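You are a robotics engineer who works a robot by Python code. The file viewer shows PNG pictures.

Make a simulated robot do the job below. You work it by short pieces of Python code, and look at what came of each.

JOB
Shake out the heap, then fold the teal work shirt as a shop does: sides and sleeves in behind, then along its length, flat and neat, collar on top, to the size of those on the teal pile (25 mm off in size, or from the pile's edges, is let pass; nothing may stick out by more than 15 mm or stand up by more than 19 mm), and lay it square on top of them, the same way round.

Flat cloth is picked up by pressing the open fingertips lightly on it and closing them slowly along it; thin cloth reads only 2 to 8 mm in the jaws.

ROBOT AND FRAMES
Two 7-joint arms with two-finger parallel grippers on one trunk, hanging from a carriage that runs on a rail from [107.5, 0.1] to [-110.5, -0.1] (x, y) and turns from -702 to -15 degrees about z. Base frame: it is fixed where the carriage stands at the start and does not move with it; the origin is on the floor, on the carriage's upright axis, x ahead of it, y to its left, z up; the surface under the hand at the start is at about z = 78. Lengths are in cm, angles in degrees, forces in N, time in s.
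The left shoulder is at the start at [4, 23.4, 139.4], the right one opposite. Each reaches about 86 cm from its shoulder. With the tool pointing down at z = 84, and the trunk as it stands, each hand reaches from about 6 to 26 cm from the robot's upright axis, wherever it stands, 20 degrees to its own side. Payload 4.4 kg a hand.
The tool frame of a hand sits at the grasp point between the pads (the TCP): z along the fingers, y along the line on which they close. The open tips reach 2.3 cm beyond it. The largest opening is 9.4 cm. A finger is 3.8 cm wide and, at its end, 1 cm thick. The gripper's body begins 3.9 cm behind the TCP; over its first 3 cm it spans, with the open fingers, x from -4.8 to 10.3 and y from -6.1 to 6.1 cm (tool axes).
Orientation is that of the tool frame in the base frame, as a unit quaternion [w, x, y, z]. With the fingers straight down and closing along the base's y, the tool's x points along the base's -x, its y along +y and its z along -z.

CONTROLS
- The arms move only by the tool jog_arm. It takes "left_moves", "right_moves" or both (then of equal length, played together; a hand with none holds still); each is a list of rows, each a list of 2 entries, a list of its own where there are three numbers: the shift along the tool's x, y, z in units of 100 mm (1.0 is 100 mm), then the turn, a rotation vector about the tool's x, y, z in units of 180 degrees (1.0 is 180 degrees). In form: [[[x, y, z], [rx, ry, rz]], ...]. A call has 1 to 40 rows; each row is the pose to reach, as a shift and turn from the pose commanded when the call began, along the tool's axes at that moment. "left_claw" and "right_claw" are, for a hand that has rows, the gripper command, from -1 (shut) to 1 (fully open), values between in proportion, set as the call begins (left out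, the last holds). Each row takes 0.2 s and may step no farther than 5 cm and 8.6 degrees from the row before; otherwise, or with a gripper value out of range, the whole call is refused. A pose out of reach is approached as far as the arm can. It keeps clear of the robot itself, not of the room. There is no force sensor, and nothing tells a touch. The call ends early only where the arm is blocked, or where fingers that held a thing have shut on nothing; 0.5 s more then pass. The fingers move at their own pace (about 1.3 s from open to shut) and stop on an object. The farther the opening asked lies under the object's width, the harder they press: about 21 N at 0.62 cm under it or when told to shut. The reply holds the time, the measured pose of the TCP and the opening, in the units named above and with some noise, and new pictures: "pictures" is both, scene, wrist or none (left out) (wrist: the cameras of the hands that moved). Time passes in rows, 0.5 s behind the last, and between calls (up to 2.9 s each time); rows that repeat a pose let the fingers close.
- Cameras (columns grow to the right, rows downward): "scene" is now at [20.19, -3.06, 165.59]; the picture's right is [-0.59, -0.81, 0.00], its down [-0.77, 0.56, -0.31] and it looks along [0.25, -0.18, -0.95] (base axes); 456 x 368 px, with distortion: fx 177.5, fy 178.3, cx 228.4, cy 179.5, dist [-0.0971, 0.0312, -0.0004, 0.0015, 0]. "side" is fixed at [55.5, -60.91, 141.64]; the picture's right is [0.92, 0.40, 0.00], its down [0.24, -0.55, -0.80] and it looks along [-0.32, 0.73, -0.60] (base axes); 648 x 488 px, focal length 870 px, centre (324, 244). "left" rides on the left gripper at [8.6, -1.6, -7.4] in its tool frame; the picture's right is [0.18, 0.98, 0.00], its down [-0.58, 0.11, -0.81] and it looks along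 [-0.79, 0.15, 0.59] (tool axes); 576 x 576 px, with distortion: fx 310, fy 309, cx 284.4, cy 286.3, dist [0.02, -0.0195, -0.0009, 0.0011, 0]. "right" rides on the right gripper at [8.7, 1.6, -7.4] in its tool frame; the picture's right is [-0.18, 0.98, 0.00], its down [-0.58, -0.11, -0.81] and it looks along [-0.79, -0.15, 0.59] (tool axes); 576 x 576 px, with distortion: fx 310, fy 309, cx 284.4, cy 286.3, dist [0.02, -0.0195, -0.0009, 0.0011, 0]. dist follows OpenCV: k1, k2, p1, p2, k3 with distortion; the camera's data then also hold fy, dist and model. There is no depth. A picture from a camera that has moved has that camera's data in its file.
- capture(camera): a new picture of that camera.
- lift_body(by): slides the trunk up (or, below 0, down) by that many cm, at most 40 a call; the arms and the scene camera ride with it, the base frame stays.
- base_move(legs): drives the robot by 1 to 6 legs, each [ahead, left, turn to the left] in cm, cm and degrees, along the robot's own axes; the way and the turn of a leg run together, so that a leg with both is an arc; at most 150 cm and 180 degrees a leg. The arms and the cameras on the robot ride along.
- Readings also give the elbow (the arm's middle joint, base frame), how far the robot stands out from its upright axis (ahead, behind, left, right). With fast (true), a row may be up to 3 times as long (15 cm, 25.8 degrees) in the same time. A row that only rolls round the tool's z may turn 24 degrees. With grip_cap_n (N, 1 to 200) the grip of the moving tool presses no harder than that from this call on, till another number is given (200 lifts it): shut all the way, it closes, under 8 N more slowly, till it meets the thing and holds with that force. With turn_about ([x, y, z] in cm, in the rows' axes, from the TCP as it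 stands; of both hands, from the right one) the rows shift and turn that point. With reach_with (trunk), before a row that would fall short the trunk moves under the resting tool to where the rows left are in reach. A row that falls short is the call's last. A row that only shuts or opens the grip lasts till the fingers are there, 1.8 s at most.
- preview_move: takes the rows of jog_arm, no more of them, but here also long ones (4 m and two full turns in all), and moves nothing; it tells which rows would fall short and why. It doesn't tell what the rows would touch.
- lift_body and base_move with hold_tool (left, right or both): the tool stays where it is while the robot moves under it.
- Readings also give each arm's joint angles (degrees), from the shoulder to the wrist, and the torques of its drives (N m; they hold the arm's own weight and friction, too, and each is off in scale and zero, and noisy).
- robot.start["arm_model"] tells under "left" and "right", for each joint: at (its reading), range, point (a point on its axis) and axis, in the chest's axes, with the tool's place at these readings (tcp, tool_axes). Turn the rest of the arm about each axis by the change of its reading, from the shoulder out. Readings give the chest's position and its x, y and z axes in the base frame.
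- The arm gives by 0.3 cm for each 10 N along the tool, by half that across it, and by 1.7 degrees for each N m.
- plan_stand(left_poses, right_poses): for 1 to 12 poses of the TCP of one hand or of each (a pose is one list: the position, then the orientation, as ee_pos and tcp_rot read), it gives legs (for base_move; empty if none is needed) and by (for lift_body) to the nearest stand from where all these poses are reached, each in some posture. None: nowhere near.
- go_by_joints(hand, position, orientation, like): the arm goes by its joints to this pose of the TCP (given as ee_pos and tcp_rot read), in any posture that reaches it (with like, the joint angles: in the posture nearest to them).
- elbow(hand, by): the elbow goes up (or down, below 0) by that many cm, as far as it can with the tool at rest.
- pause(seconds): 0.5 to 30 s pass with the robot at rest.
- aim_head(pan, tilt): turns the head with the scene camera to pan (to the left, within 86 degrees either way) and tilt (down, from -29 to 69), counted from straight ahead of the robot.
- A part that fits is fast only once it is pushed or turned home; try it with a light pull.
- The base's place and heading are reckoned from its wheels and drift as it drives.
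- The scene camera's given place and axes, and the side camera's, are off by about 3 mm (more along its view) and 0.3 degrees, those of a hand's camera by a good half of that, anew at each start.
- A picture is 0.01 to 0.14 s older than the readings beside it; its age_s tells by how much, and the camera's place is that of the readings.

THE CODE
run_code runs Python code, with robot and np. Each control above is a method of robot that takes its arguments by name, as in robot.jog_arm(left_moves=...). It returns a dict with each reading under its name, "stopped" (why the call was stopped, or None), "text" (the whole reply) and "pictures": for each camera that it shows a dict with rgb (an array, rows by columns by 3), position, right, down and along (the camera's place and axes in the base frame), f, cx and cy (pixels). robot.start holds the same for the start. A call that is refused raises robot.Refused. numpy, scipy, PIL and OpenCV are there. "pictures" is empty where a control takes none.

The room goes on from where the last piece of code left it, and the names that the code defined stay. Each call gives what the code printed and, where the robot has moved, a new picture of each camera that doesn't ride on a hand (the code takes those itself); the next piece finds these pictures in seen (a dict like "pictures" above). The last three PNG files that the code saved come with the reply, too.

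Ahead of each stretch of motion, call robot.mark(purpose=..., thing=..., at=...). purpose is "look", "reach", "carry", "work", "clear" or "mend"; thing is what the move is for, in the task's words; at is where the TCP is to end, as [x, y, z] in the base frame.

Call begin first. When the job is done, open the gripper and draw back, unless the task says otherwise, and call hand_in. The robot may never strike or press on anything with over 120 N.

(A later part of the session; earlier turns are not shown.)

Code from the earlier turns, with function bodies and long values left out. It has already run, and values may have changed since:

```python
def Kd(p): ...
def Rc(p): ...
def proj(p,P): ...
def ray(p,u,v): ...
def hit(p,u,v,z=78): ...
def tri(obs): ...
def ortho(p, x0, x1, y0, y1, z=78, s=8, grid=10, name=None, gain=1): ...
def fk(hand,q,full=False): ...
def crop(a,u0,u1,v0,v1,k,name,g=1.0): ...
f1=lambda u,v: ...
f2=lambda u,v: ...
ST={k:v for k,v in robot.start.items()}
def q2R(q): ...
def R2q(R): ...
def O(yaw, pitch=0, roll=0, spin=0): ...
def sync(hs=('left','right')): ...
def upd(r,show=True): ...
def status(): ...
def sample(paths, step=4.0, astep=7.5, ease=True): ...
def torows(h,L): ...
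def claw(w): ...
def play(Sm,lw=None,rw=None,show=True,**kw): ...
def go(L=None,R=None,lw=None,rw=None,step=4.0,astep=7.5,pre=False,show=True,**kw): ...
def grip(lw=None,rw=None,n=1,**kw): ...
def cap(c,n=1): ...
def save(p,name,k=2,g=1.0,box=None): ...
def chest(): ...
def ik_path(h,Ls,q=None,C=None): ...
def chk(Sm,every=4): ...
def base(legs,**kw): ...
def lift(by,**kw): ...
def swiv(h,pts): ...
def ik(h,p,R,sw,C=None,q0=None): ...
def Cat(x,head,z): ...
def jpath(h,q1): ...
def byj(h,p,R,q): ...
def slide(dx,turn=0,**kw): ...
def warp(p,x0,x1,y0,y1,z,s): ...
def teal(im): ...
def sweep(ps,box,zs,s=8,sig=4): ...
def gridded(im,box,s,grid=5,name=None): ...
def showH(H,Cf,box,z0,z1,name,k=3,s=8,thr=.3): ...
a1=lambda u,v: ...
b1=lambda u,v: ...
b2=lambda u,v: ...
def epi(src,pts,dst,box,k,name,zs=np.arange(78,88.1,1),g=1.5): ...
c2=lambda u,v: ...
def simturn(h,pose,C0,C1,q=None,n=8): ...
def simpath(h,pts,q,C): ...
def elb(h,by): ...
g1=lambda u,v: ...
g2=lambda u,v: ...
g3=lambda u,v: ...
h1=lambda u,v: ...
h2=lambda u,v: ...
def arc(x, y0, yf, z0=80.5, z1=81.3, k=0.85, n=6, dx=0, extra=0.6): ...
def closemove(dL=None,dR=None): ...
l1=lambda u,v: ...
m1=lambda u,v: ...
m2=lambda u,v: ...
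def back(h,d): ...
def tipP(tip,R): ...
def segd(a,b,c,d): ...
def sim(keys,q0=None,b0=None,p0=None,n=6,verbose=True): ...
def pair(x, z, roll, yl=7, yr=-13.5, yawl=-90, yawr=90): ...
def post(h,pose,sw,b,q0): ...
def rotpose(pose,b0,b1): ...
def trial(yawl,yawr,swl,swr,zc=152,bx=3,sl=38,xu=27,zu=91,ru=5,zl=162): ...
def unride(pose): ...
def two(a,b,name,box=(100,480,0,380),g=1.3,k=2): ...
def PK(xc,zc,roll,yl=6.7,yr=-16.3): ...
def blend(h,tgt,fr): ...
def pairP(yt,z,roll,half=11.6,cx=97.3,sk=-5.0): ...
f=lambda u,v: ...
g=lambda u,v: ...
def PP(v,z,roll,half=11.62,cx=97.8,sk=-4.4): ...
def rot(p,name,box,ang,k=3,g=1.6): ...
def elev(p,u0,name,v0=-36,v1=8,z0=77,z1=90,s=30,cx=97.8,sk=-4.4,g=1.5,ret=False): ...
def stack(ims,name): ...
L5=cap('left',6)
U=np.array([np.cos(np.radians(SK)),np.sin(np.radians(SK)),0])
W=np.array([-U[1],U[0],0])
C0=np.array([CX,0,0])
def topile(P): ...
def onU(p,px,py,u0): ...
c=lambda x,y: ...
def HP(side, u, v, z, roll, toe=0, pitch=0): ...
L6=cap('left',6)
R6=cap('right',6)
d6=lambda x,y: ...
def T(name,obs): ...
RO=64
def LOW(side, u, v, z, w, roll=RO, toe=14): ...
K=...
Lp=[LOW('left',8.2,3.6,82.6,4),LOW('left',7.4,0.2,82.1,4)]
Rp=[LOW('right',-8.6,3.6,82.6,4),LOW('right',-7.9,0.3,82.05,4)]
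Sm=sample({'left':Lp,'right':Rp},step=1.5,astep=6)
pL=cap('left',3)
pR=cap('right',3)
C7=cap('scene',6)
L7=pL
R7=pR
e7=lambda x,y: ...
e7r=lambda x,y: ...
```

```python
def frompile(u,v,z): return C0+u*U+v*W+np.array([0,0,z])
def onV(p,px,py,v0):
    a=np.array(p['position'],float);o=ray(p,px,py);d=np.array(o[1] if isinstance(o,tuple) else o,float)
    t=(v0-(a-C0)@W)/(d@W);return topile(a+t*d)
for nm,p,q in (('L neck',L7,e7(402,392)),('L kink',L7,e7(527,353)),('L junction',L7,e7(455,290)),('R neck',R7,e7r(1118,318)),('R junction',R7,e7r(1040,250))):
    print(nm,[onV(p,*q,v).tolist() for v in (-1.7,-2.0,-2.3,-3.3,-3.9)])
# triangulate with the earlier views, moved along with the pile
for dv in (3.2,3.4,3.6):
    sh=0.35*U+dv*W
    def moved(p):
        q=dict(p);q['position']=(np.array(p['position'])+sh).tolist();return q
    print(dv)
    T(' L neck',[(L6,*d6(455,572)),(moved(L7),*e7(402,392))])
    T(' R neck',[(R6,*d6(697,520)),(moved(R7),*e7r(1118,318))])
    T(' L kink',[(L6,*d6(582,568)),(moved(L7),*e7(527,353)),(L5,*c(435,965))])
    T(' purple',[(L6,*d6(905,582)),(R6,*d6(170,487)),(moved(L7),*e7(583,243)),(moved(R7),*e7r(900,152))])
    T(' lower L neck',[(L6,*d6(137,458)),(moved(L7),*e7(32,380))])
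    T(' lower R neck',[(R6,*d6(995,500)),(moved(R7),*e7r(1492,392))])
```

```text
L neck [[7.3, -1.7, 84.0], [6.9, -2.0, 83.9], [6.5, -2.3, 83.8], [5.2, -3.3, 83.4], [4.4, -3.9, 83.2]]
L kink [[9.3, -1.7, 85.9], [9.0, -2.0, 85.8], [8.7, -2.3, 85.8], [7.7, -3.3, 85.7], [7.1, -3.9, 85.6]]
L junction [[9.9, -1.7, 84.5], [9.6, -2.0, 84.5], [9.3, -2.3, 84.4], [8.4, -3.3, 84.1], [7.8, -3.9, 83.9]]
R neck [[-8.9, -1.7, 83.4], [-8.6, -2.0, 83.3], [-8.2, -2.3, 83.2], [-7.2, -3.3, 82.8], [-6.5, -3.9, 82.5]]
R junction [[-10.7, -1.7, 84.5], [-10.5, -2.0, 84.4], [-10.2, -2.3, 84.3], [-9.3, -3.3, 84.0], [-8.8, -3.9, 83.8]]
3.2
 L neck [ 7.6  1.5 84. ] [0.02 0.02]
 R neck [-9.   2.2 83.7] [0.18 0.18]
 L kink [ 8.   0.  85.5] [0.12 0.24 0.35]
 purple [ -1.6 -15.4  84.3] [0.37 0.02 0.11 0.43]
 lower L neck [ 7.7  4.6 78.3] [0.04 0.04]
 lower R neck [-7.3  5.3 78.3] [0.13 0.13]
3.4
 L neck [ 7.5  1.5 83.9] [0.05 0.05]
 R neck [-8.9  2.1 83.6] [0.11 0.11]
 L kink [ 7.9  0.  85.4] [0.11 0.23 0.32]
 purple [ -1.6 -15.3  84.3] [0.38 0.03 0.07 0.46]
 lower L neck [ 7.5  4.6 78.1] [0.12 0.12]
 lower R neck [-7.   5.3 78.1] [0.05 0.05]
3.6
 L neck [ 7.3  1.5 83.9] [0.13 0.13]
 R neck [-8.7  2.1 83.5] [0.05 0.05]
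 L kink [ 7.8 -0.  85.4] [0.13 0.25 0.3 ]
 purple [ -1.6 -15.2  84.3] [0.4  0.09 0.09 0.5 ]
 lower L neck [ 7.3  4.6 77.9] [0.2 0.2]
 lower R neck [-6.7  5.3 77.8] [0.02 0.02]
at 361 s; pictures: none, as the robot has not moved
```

```python
Lp=[LOW('left',7.4,0.3,82.85,4),LOW('left',7.2,-3.3,82.85,4)];Rp=[LOW('right',-7.9,0.4,82.8,4),LOW('right',-8.5,-3.2,82.8,4)]
Sm=sample({'left':Lp[:1],'right':Rp[:1]},step=1.5);Sm2=None
S={h:Sm[h][-1:]*2 for h in Sm}
S['left']+=[(np.array(Lp[0][0])+(np.array(Lp[1][0])-Lp[0][0])*f,Lp[1][1]) for f in (0.25,0.55,0.85,1)]
S['right']+=[(np.array(Rp[0][0])+(np.array(Rp[1][0])-Rp[0][0])*f,Rp[1][1]) for f in (0.25,0.55,0.85,1)]
chk(S);play(S)
pL=cap('left',3);pR=cap('right',3)
two(pL,pR,'after.png',box=(130,450,40,360),k=2.4,g=1.6)
ortho(cap('scene',4),70,125,-45,12,z=84,s=15,grid=5,name='o_scene.png',gain=1.3)
```

```text
left max elbow y 13.3 max err 0.02 end q [ -34.   18.  -50.   64. -128.  -53.   54.] elbow [124.9  12.3 121.7]
right max elbow y 3.2 max err 0.02 end q [  -2.    6. -121.   55.  -63.  -89.   44.] elbow [ 66.6   0.6 115.5]
t 362.9 stopped None base [90.78, -0.12, -94.0] chest z 153.01 out [27.0, 22.0, 41.0, 33.0]
  left [105.11, -2.72, 85.64] cmd [105.1  -2.7  85.7] z [-0.28 -0.85 -0.44] x [ 0.95 -0.32  0.  ] w 3.99 elb [125.0, 12.2, 121.6] q [-33.5, 18.2, -50.6, 64.1, -127.6, -53.3, 53.4]
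  right [88.91, -1.3, 85.65] cmd [88.9 -1.4 85.6] z [ 0.14 -0.89 -0.44] x [-0.99 -0.16  0.01] w 3.95 elb [66.6, 0.8, 115.6] q [-2.4, 6.0, -120.3, 55.1, -63.2, -88.8, 42.9]
at 363 s; pictures: scene, side, after.png, o_scene.png
```

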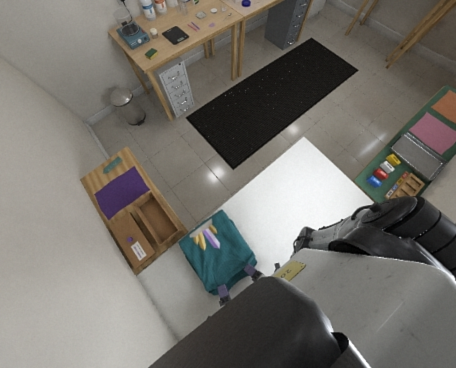

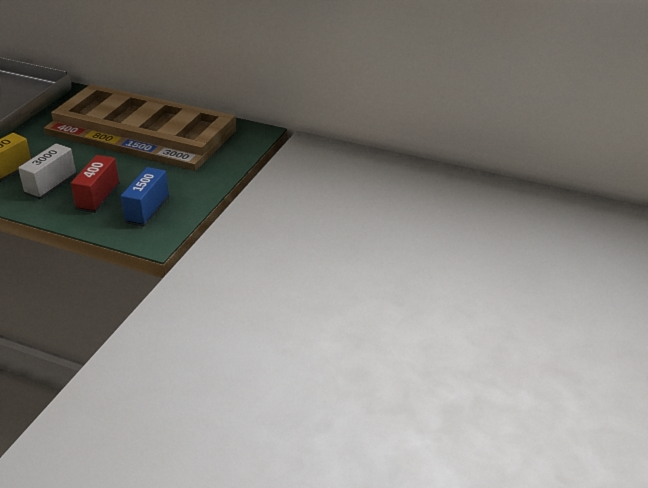

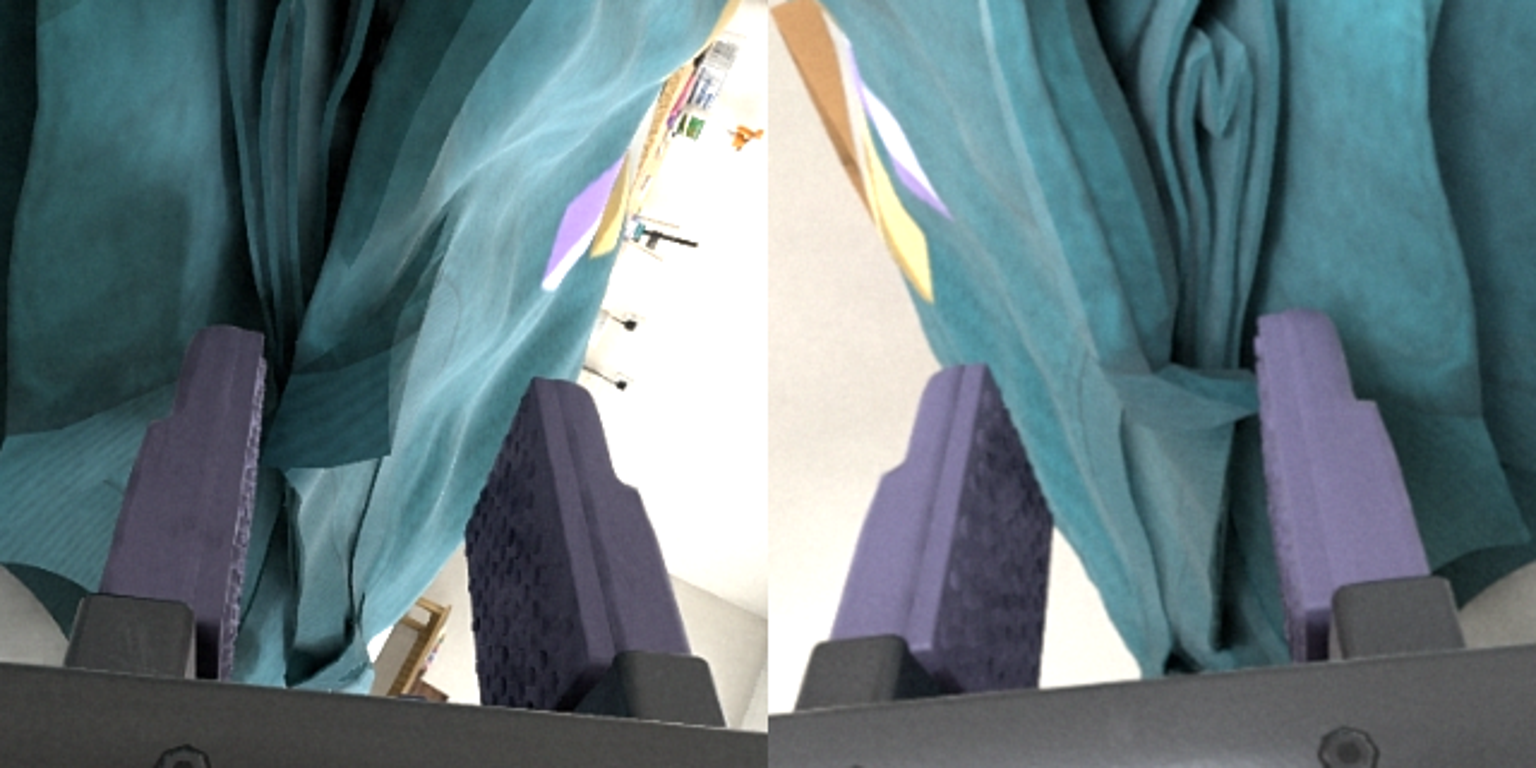

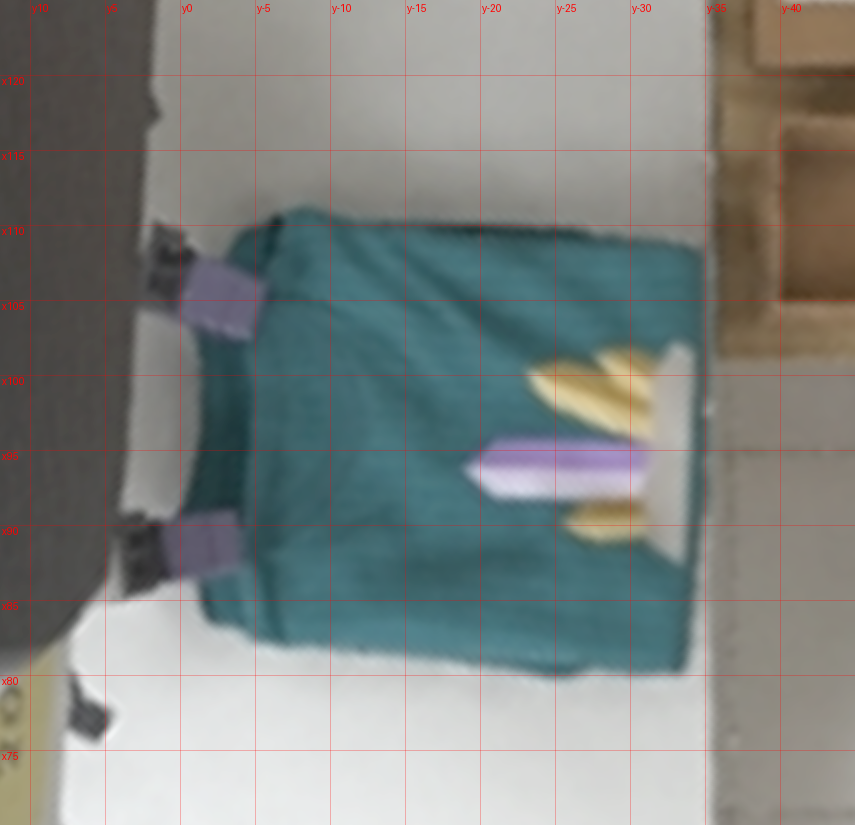

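```python
print([onU(pL,*e7(265,465),u).tolist() for u in (6.5,7,7.5)],[onU(pR,*e7r(1258,405),u).tolist() for u in (-8,-8.5,-9)])
dd=0.25*W+np.array([0,0,-0.5])
closemove(dd,dd)
pL=cap('left',3);pR=cap('right',3)
two(pL,pR,'after.png',box=(130,450,40,360),k=2.4,g=1.6)
```

```text
[[6.5, -3.1, 83.1], [7.0, -2.8, 83.3], [7.5, -2.6, 83.5]] [[-8.0, -3.6, 82.4], [-8.5, -3.3, 82.7], [-9.0, -3.0, 82.9]]
t 363.9 stopped None base [90.78, -0.12, -94.0] chest z 153.01 out [27.0, 22.0, 41.0, 33.0]
  left [105.09, -2.47, 85.21] cmd [105.1  -2.5  85.2] z [-0.28 -0.85 -0.44] x [ 0.95 -0.32  0.  ] w 0.0 elb [124.6, 12.0, 121.4] q [-33.0, 17.7, -51.1, 62.3, -127.9, -54.2, 54.4]
  right [88.91, -1.05, 85.08] cmd [88.9 -1.1 85.1] z [ 0.14 -0.89 -0.44] x [-0.99 -0.16  0.01] w 0.0 elb [67.2, 1.2, 115.6] q [-3.1, 5.1, -120.3, 52.5, -63.3, -88.2, 44.3]
at 364 s; pictures: scene, side, after.png
```

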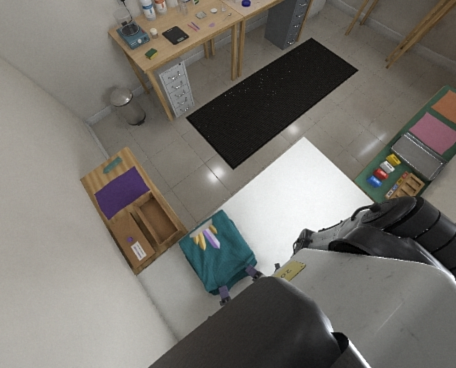

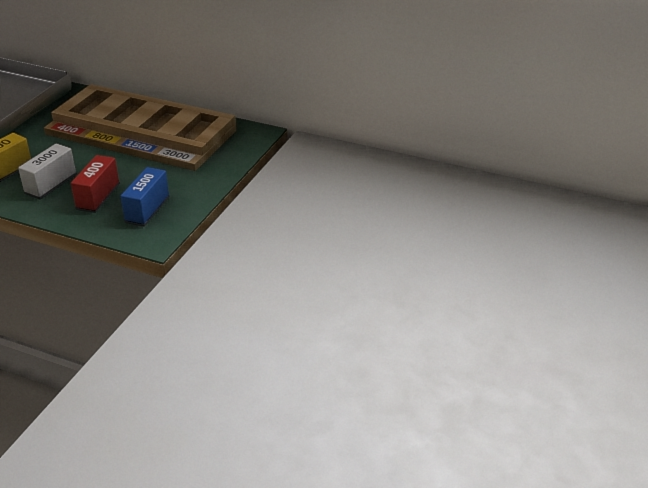

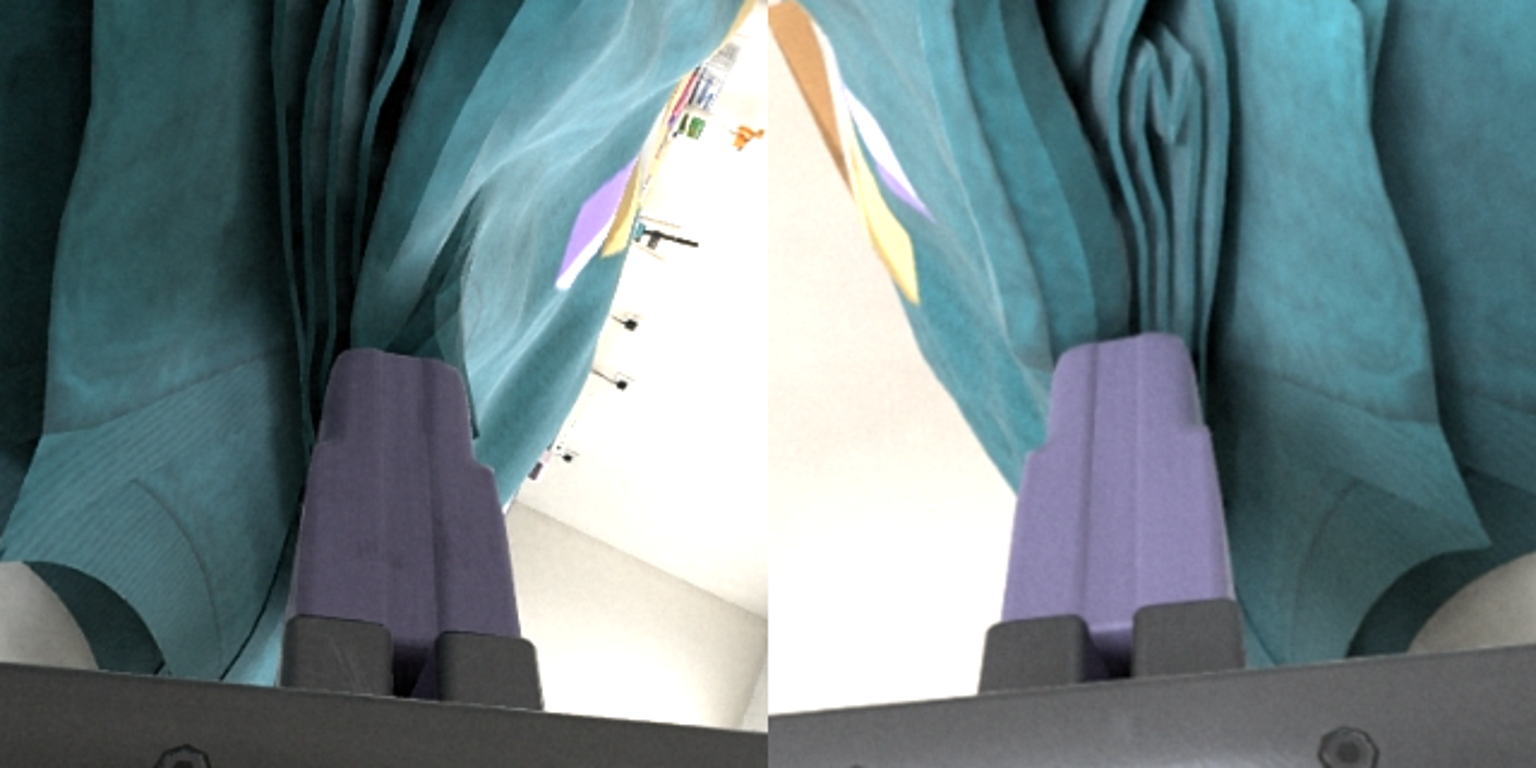

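```python
Lp=[HP('left',7.6,-1.2,85.3,62,14),HP('left',7.8,-1.5,87.5,45,12,3),HP('left',7.8,-2.8,88,26,10,4)]
Rp=[HP('right',-8.7,-1.2,85.3,62,14),HP('right',-8.7,-1.5,87.5,45,12,3),HP('right',-8.6,-2.8,88,26,10,4)]
Sm=sample({'left':Lp,'right':Rp},step=2,astep=6);chk(Sm)
r=robot.preview_move(left_moves=torows('left',Sm['left']),right_moves=torows('right',Sm['right']));print(r['text'][:400])
k=3
play({h:Sm[h][:k] for h in Sm},show=False);play({h:Sm[h][k:] for h in Sm},lw=4.8,rw=4.8)
L8=cap('left',4);R8=cap('right',4)
save(L8,'left.png',k=3,box=(100,480,0,360),g=1.7);save(R8,'right.png',k=3,box=(100,480,0,360),g=1.4)
print(len(Sm['left']),topile(Sm['left'][k-1][0]))
```

```text
left max elbow y 21.4 max err 0.05 end q [-47.  22. -36. 100. -42. -32. -30.] elbow [128.3  17.6 126.9]
right max elbow y 2.1 max err 0.02 end q [   5.   19. -112.   93.  -30.  -77.   20.] elbow [ 58.1  -3.5 116.7]
every row is in reach
t 366.8 stopped None base [90.78, -0.12, -94.0] chest z 152.99 out [27.0, 29.0, 43.0, 40.0]
  left [105.73, -2.39, 90.03] cmd [105.8  -2.4  90.1] z [-0.17 -0.41 -0.9 ] x [ 0.97 -0.25 -0.07] w 4.83 elb [127.41, 18.4, 127.1] q [-47.9, 20.4, -33.7, 100.4, -41.1, -30.5, -33.4]
  right [88.79, -1.01, 90.1] cmd [88.8 -1.1 90.1] z [ 0.1  -0.43 -0.9 ] x [-0.99 -0.1  -0.07] w 4.75 elb [58.3, -3.7, 116.6] q [4.9, 18.5, -112.7, 92.9, -29.6, -78.0, 20.3]
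9 [ 8.1  0.7 87.2]
at 367 s; pictures: scene, side, left.png, right.png
```

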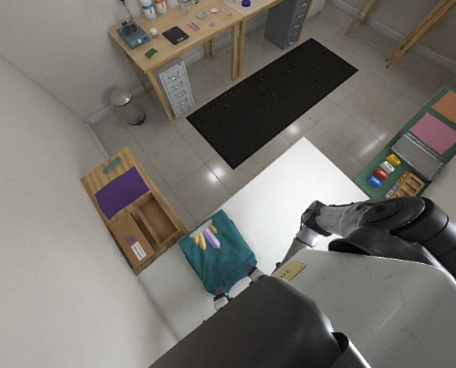

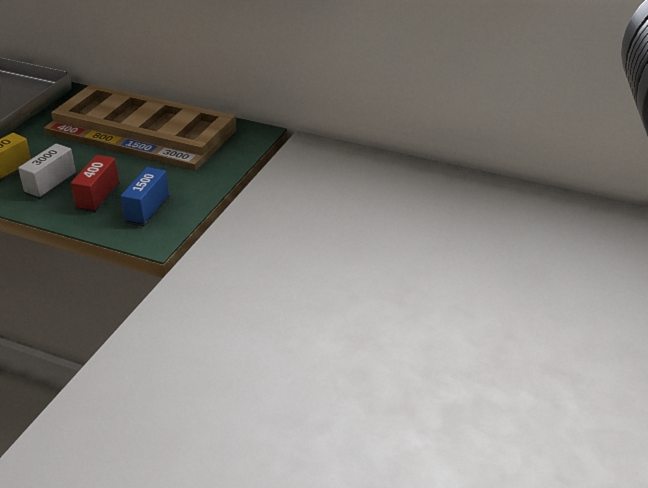

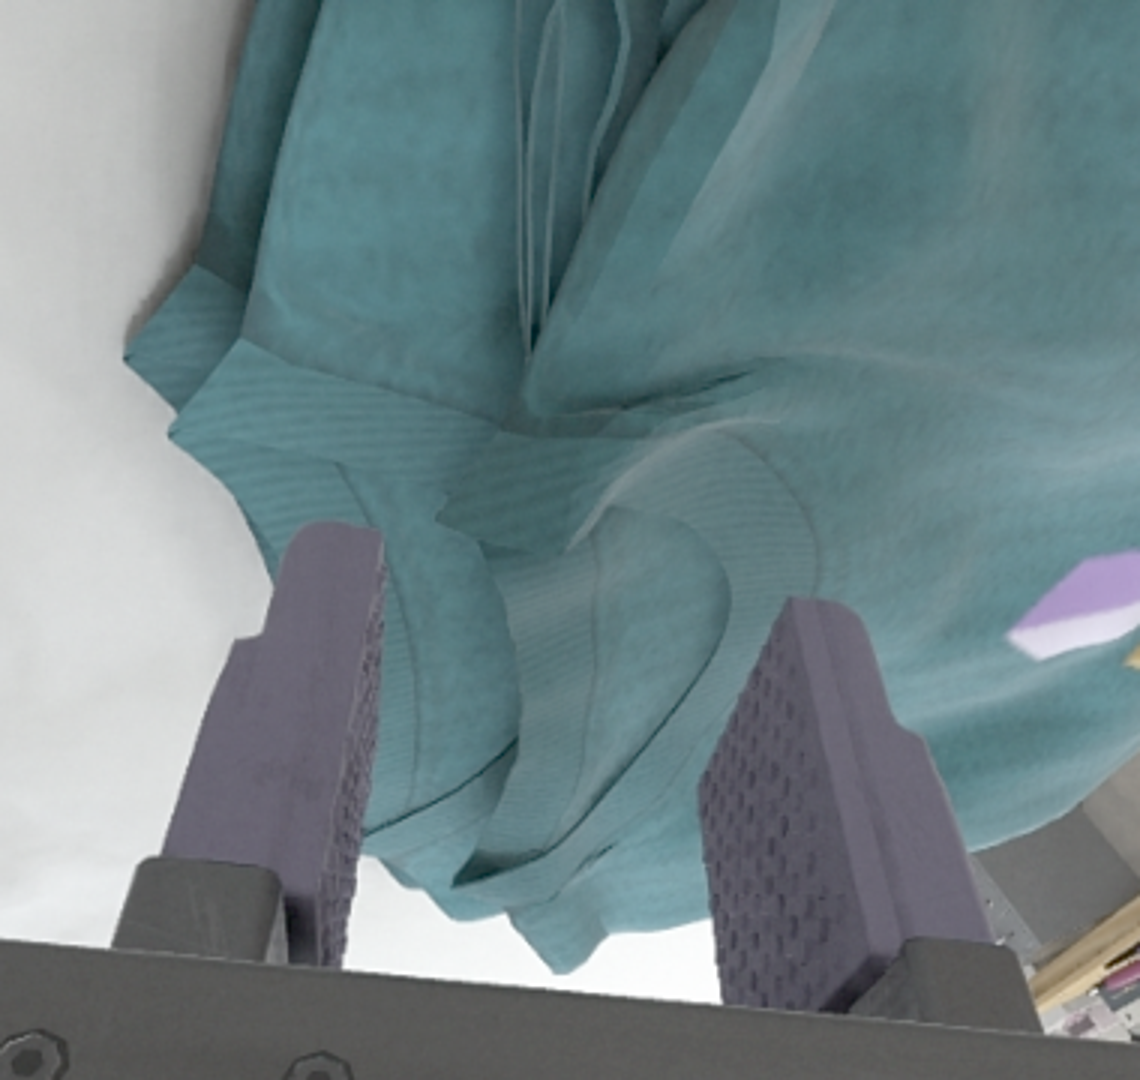

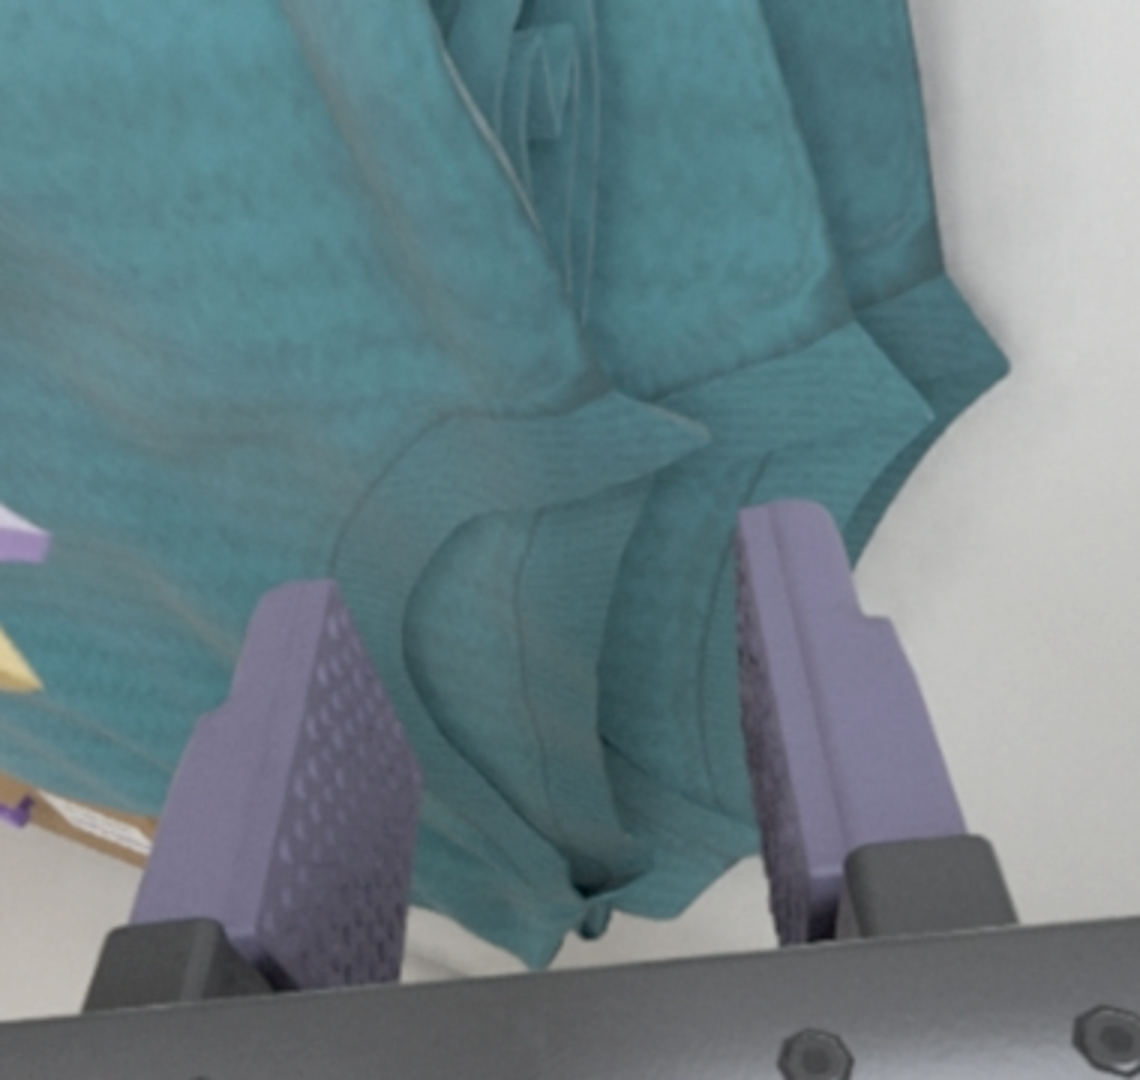

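```python
T('L neck',[(L8,*d6(436,518)),(R8,*d6(650,870))])
T('R neck',[(R8,*d6(710,436)),(L8,*d6(452,886))])
T('R neck b',[(R8,*d6(710,436)),(R7,*e7r(1118,318))])
T('L neck b',[(L8,*d6(436,518)),(L7,*e7(402,392))])
T('purple',[(L8,*d6(1005,637)),(R8,*d6(50,535))])
T('L kink',[(L8,*d6(568,550)),(L7,*e7(527,353))])
T('pile L neck',[(L8,*d6(168,433)),(R8,*d6(755,855))])
for nm,p,qs in (('L',L8,[(525,390),(640,405),(750,372),(715,430),(600,505)]),('R',R8,[(590,370),(480,400),(450,415),(530,512)])):
    print(nm,[[topile(hit(p,*d6(*q),z)).tolist() for z in (83.5,84.5)] for q in qs])
```

```text
L neck [ 6.4 -2.8 83.1] [0.12 0.12]
R neck [-8.4 -2.5 82.7] [0.17 0.17]
R neck b [-8.7 -2.1 83.2] [0.15 0.15]
L neck b [ 6.6 -2.6 83.7] [0.28 0.28]
purple [ -2.1 -19.2  84.4] [0.16 0.16]
L kink [ 7.1 -4.1 85.5] [0.19 0.19]
pile L neck [ 7.3  0.4 80.8] [0.43 0.43]
L [[[8.7, -4.3, 83.5], [9.4, -3.9, 84.5]], [[7.9, -6.5, 83.5], [8.7, -5.8, 84.5]], [[8.0, -8.6, 83.5], [8.8, -7.7, 84.5]], [[7.0, -8.1, 83.5], [7.9, -7.3, 84.5]], [[6.0, -5.9, 83.5], [7.0, -5.3, 84.5]]]
R [[[-9.7, -4.1, 83.5], [-10.4, -3.6, 84.5]], [[-8.7, -6.1, 83.5], [-9.5, -5.4, 84.5]], [[-8.2, -6.7, 83.5], [-9.1, -6.0, 84.5]], [[-6.6, -5.3, 83.5], [-7.6, -4.8, 84.5]]]
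at 367 s; pictures: none, as the robot has not moved
```

```python
Lp=[HP('left',7.4,-3.9,85.8,21,10,3),HP('left',7.4,-4.0,83.12,20,10,3)]
Rp=[HP('right',-8.6,-3.6,85.8,21,10,3),HP('right',-8.6,-3.7,83.12,20,10,3)]
Sm=sample({'left':Lp,'right':Rp},step=1.5,astep=6);chk(Sm);play(Sm)
pL=cap('left',3);pR=cap('right',3)
two(pL,pR,'after.png',box=(130,450,40,360),k=2.4,g=1.6)
```

```text
left max elbow y 17.7 max err 0.03 end q [-39.  19. -37.  92. -32. -34. -37.] elbow [126.3  14.6 123.6]
right max elbow y -4.1 max err 0.05 end q [   6.   16. -111.   84.  -22.  -69.   19.] elbow [ 59.9  -4.7 116.3]
t 368.3 stopped None base [90.78, -0.12, -94.0] chest z 152.99 out [27.0, 26.0, 42.0, 39.0]
  left [105.17, -3.74, 85.29] cmd [105.2  -3.8  85.3] z [-0.13 -0.32 -0.94] x [ 0.97 -0.25 -0.05] w 4.83 elb [126.1, 14.8, 123.7] q [-39.7, 18.8, -37.1, 91.5, -32.8, -34.0, -36.9]
  right [88.66, -2.2, 85.26] cmd [88.8 -2.3 85.3] z [ 0.08 -0.34 -0.94] x [-0.99 -0.1  -0.05] w 4.75 elb [59.8, -4.4, 116.3] q [5.7, 16.2, -110.1, 83.7, -21.9, -68.8, 18.6]
at 368 s; pictures: scene, side, after.png
```

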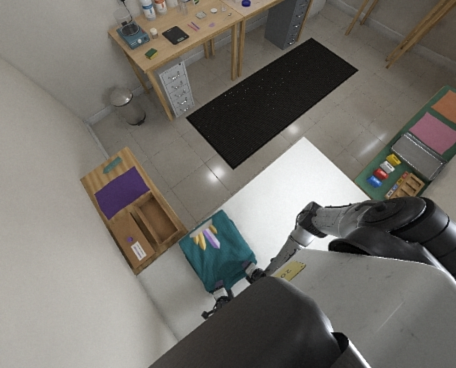

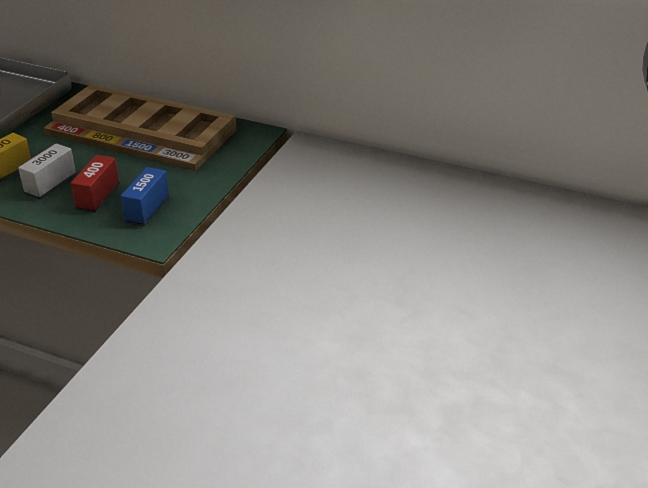

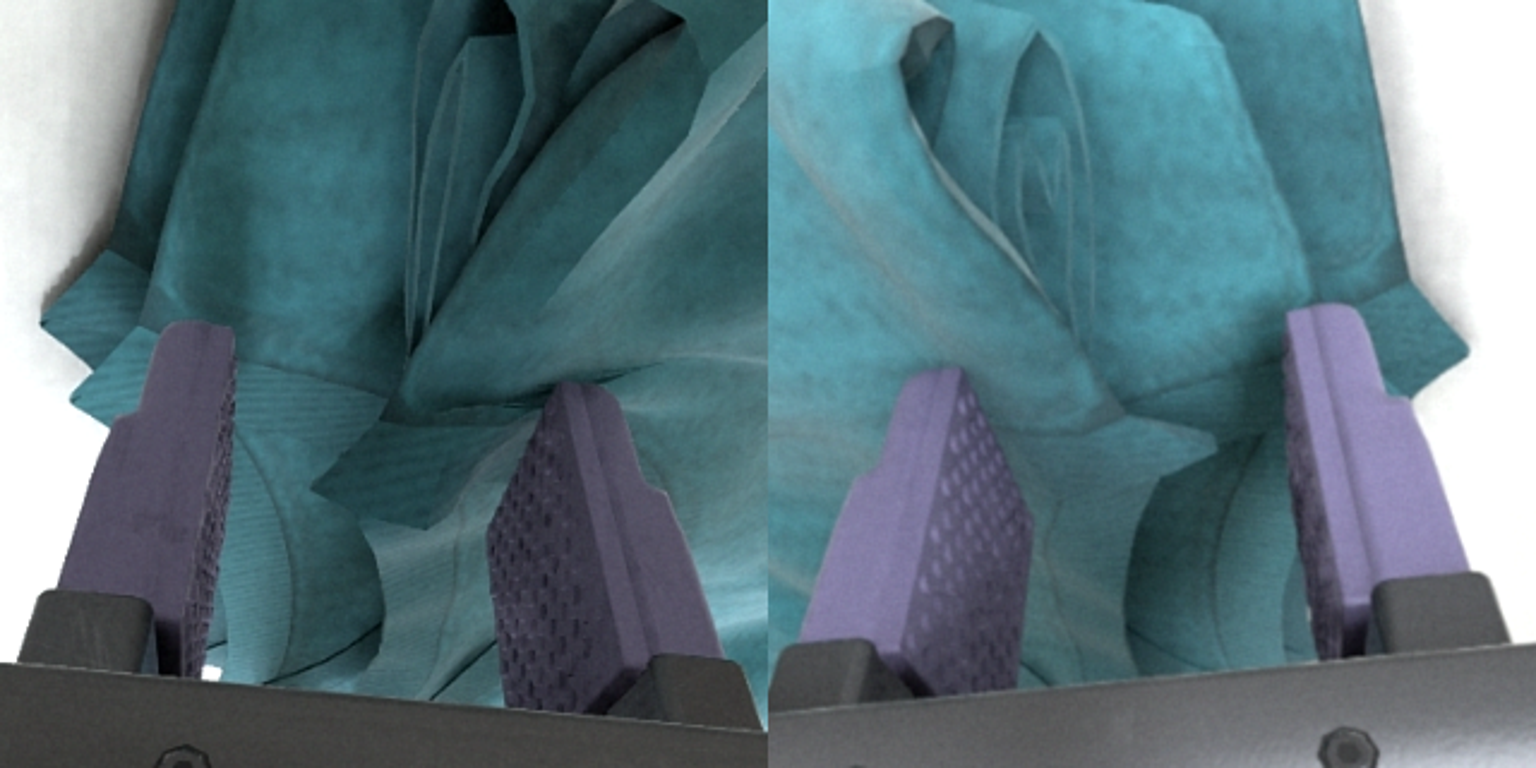

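```python
fr=(0.25,0.65,1,1)
play({'left':blend('left',HP('left',7.2,-5.0,83.4,20,10,3),fr),'right':blend('right',HP('right',-8.4,-4.7,83.3,20,10,3),fr)},lw=0,rw=0)
pL=cap('left',3);pR=cap('right',3)
two(pL,pR,'after.png',box=(130,450,40,360),k=2.4,g=1.6)
```

```text
t 369.6 stopped None base [90.78, -0.12, -94.0] chest z 153.0 out [27.0, 25.0, 42.0, 39.0]
  left [104.85, -4.83, 85.6] cmd [104.9  -4.8  85.6] z [-0.13 -0.33 -0.94] x [ 0.97 -0.25 -0.05] w 0.3 elb [126.2, 14.3, 123.4] q [-38.7, 19.1, -37.6, 92.4, -31.3, -35.2, -37.8]
  right [88.85, -3.24, 85.42] cmd [88.9 -3.3 85.5] z [ 0.08 -0.34 -0.94] x [-0.99 -0.1  -0.05] w 0.27 elb [59.9, -5.3, 116.3] q [7.0, 16.0, -110.5, 84.2, -20.5, -68.9, 18.4]
at 370 s; pictures: scene, side, after.png
```

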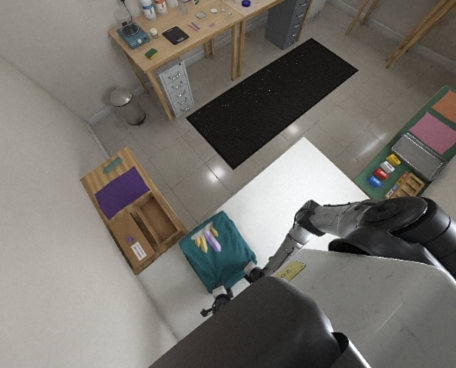

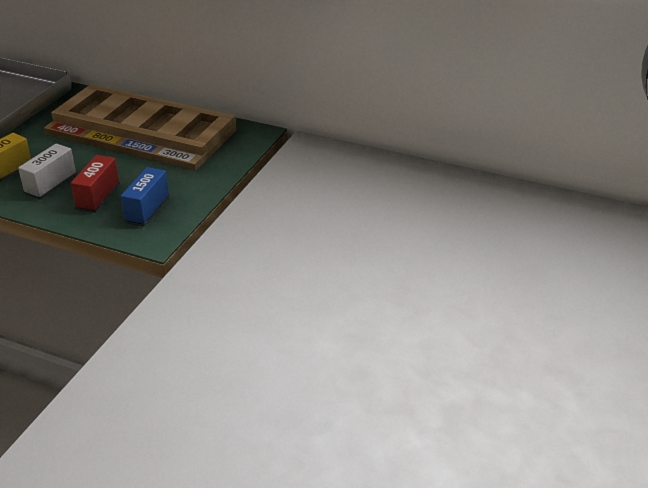

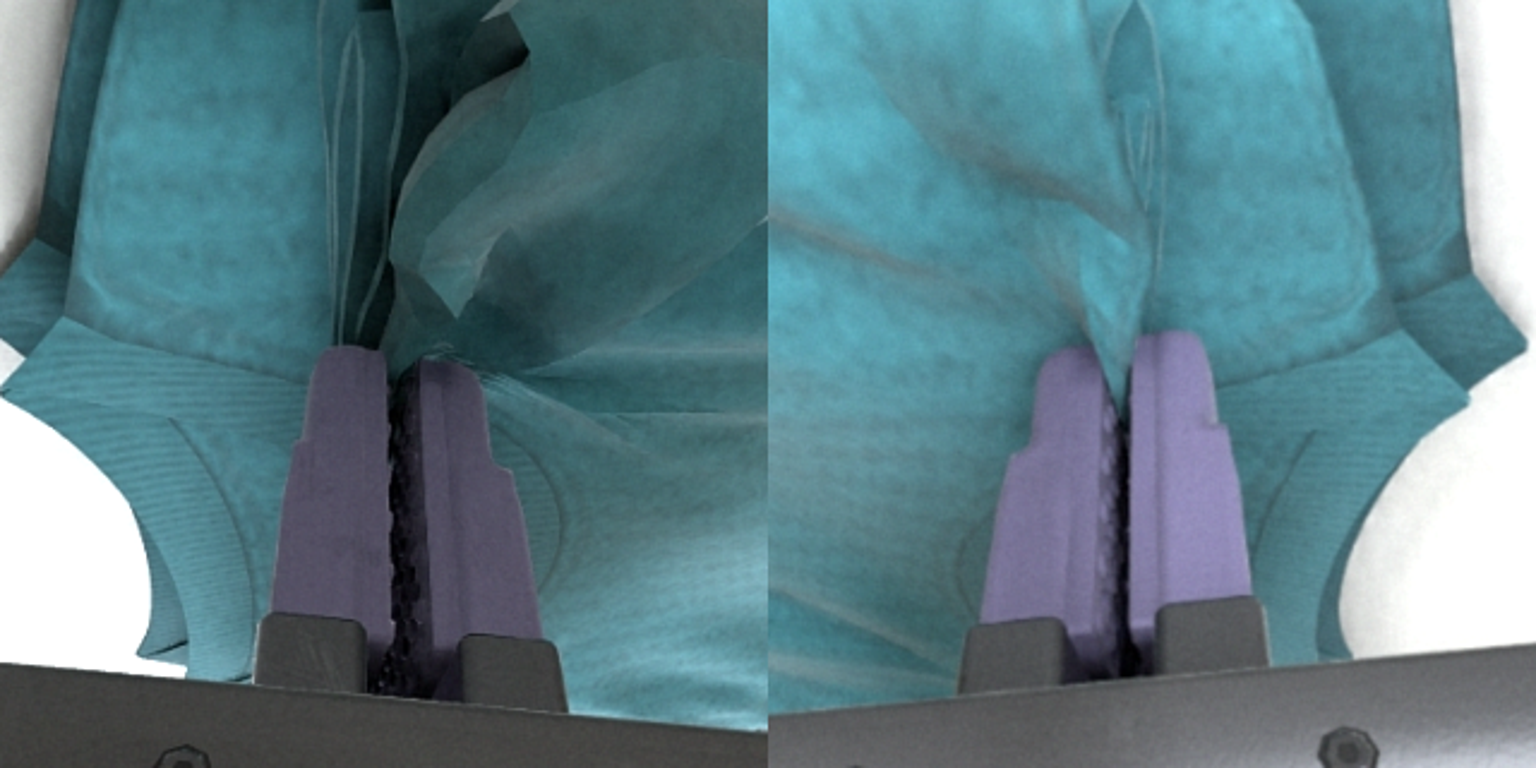

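```python
Lp=[HP('left',7.3,-4.3,85,28,11,2),HP('left',7.4,-2.8,85.6,44,12,1)]
Rp=[HP('right',-8.4,-4.1,85,28,11,2),HP('right',-8.4,-2.7,85.6,44,12,1)]
Sm=sample({'left':Lp,'right':Rp},step=0.9,astep=5);chk(Sm);play(Sm)
pL=cap('left',3);pR=cap('right',3)
two(pL,pR,'after.png',box=(60,516,0,360),k=1.7,g=1.5)
ortho(cap('scene',4),70,125,-45,12,z=84,s=15,grid=5,name='o_scene.png',gain=1.3)
```

```text
left max elbow y 21.9 max err 0.05 end q [ -47.   15.  -32.   84. -110.  -24.   27.] elbow [124.1  18.7 126.1]
right max elbow y -1.2 max err 0.04 end q [   1.   13. -117.   76.  -48.  -82.   30.] elbow [ 62.   -1.2 115.9]
t 372.6 stopped None base [90.78, -0.12, -94.0] chest z 153.0 out [27.0, 29.0, 40.0, 37.0]
  left [105.5, -1.77, 87.24] cmd [105.4  -1.8  87.3] z [-0.21 -0.66 -0.72] x [ 0.96 -0.28 -0.02] w 0.27 elb [124.3, 18.7, 126.0] q [-46.8, 15.3, -32.2, 84.0, -109.6, -24.7, 27.0]
  right [88.97, -0.4, 87.22] cmd [89.  -0.5 87.3] z [ 0.1  -0.69 -0.72] x [-0.99 -0.13 -0.01] w 0.27 elb [62.0, -0.9, 115.9] q [0.4, 13.0, -116.0, 76.0, -48.3, -81.8, 30.0]
at 373 s; pictures: scene, side, after.png, o_scene.png
```

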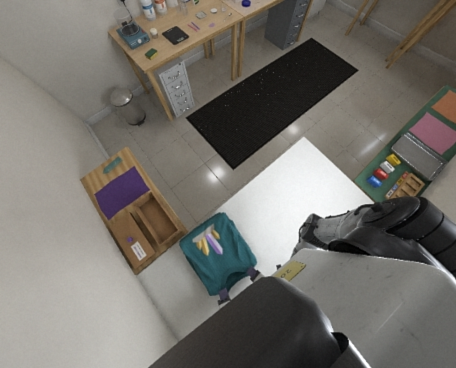

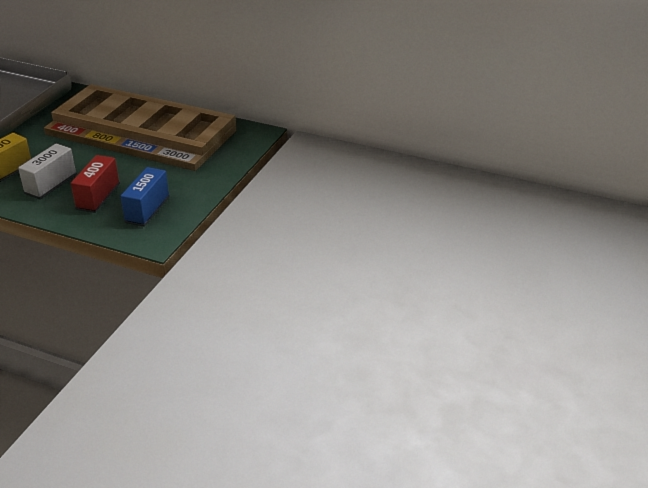

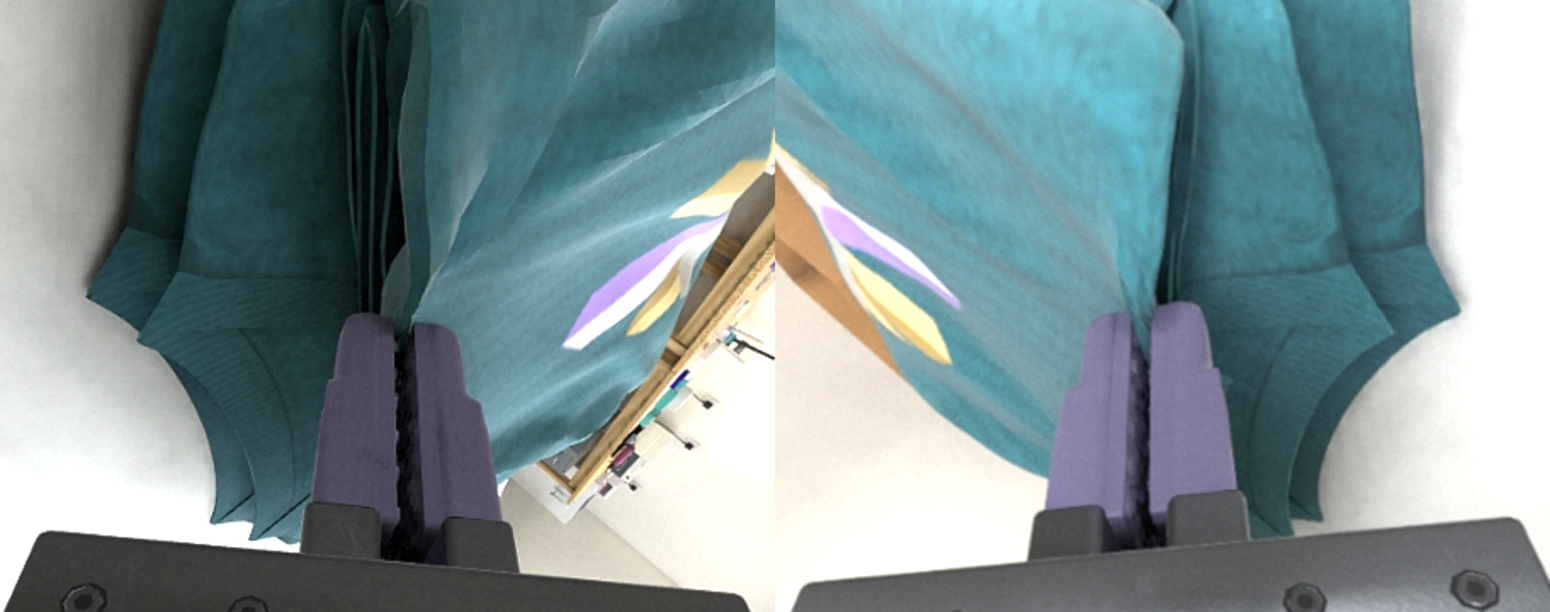

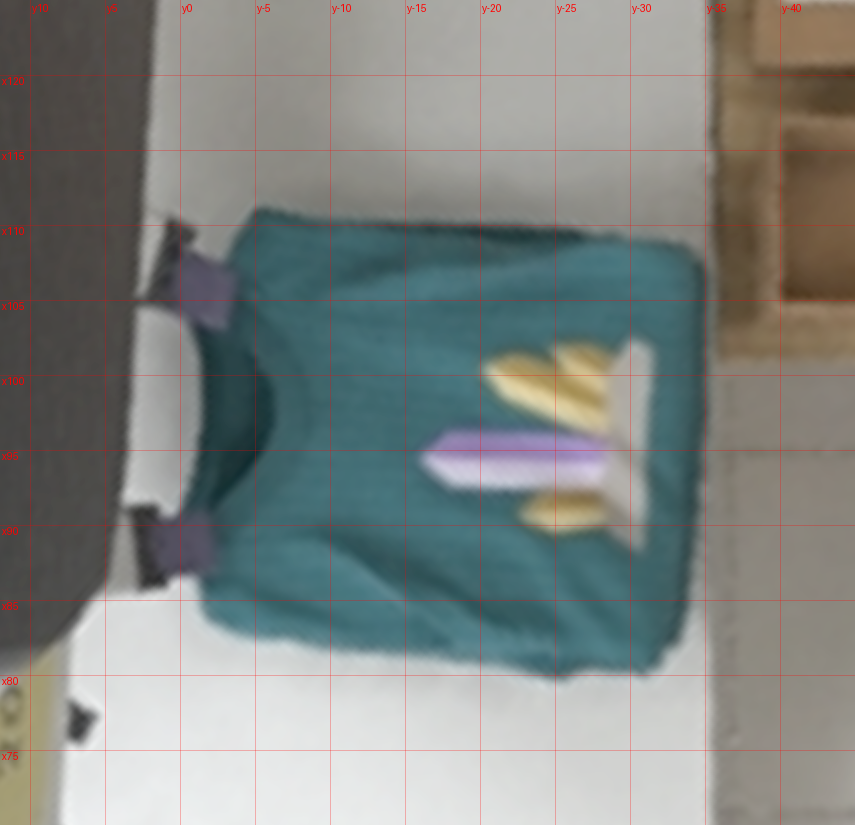

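```python
Lp=[HP('left',7.5,-2.6,83.8,61,13,0)];Rp=[HP('right',-8.4,-2.6,83.8,61,13,0)]
Sm=sample({'left':Lp,'right':Rp},step=1.0,astep=5);chk(Sm);play(Sm)
robot.mark(purpose='clear',thing='collar of the teal work shirt',at=[106,4,90])
grip(1.7,1.7)
Lp=[(back('left',3.5),None),HP('left',9.5,3,88.5,50,12)];Rp=[(back('right',3.5),None),HP('right',-10,3,88.5,50,12)]
Sm=sample({'left':Lp,'right':Rp},step=1.8,astep=6);chk(Sm);play(Sm)
L9=cap('left',4);R9=cap('right',4);C9=cap('scene',6)
two(L9,R9,'after.png',box=(0,576,0,360),k=1.4,g=1.5)
ortho(C9,70,125,-45,12,z=84,s=15,grid=5,name='o_scene.png',gain=1.3)
```

```text
left max elbow y 17.8 max err 0.01 end q [ -35.   17.  -48.   63. -128.  -52.   54.] elbow [124.5  13.1 122. ]
right max elbow y 1.8 max err 0.03 end q [  -4.    6. -120.   54.  -62.  -87.   44.] elbow [ 66.9   1.8 115.7]
t 374.4 stopped None base [90.78, -0.12, -94.0] chest z 153.01 out [27.0, 23.0, 41.0, 33.0]
  left [105.71, -1.18, 84.95] cmd [105.7  -1.2  84.9] z [-0.26 -0.83 -0.48] x [ 0.95 -0.3   0.  ] w 0.27 elb [124.6, 13.1, 122.0] q [-35.1, 17.4, -48.7, 63.1, -127.7, -51.9, 53.8]
  right [88.97, 0.08, 84.95] cmd [88.9  0.  84.9] z [ 0.13 -0.86 -0.49] x [-0.99 -0.15  0.01] w 0.27 elb [67.1, 1.6, 115.6] q [-3.6, 5.3, -120.4, 53.8, -61.1, -87.6, 43.7]
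t 375.9 stopped None base [90.78, -0.12, -94.0] chest z 153.0 out [27.0, 23.0, 41.0, 33.0]
  left [105.72, -1.19, 84.85] cmd [105.7  -1.2  84.9] z [-0.26 -0.83 -0.48] x [ 0.95 -0.3   0.  ] w 1.67 elb [124.5, 13.0, 122.0] q [-35.0, 17.3, -48.8, 62.8, -127.7, -52.0, 54.0]
  right [88.97, 0.08, 84.95] cmd [88.9  0.  84.9] z [ 0.13 -0.86 -0.49] x [-0.99 -0.15  0.01] w 1.67 elb [67.1, 1.6, 115.6] q [-3.6, 5.3, -120.3, 53.8, -61.1, -87.6, 43.7]
left max elbow y 18.9 max err 0.04 end q [ -49.   22.  -42.   82. -118.  -41.   40.] elbow [128.4  18.9 128.2]
right max elbow y 2.9 max err 0.03 end q [  -5.   13. -120.   75.  -56.  -91.   33.] elbow [ 61.9   2.6 116.2]
t 377.7 stopped None base [90.78, -0.12, -94.0] chest z 153.01 out [27.0, 29.0, 44.0, 38.0]
  left [108.05, 3.94, 89.98] cmd [108.   4.  90.] z [-0.22 -0.74 -0.64] x [ 0.96 -0.29  0.  ] w 1.67 elb [128.3, 19.1, 128.3] q [-49.7, 22.2, -40.9, 82.4, -118.7, -40.2, 39.7]
  right [87.85, 5.51, 89.96] cmd [87.8  5.5 90. ] z [ 0.1  -0.76 -0.64] x [-0.99 -0.13 -0.  ] w 1.67 elb [61.8, 2.9, 116.3] q [-5.2, 13.5, -119.4, 75.2, -57.2, -90.6, 32.3]
at 378 s; pictures: scene, side, after.png, o_scene.png
```

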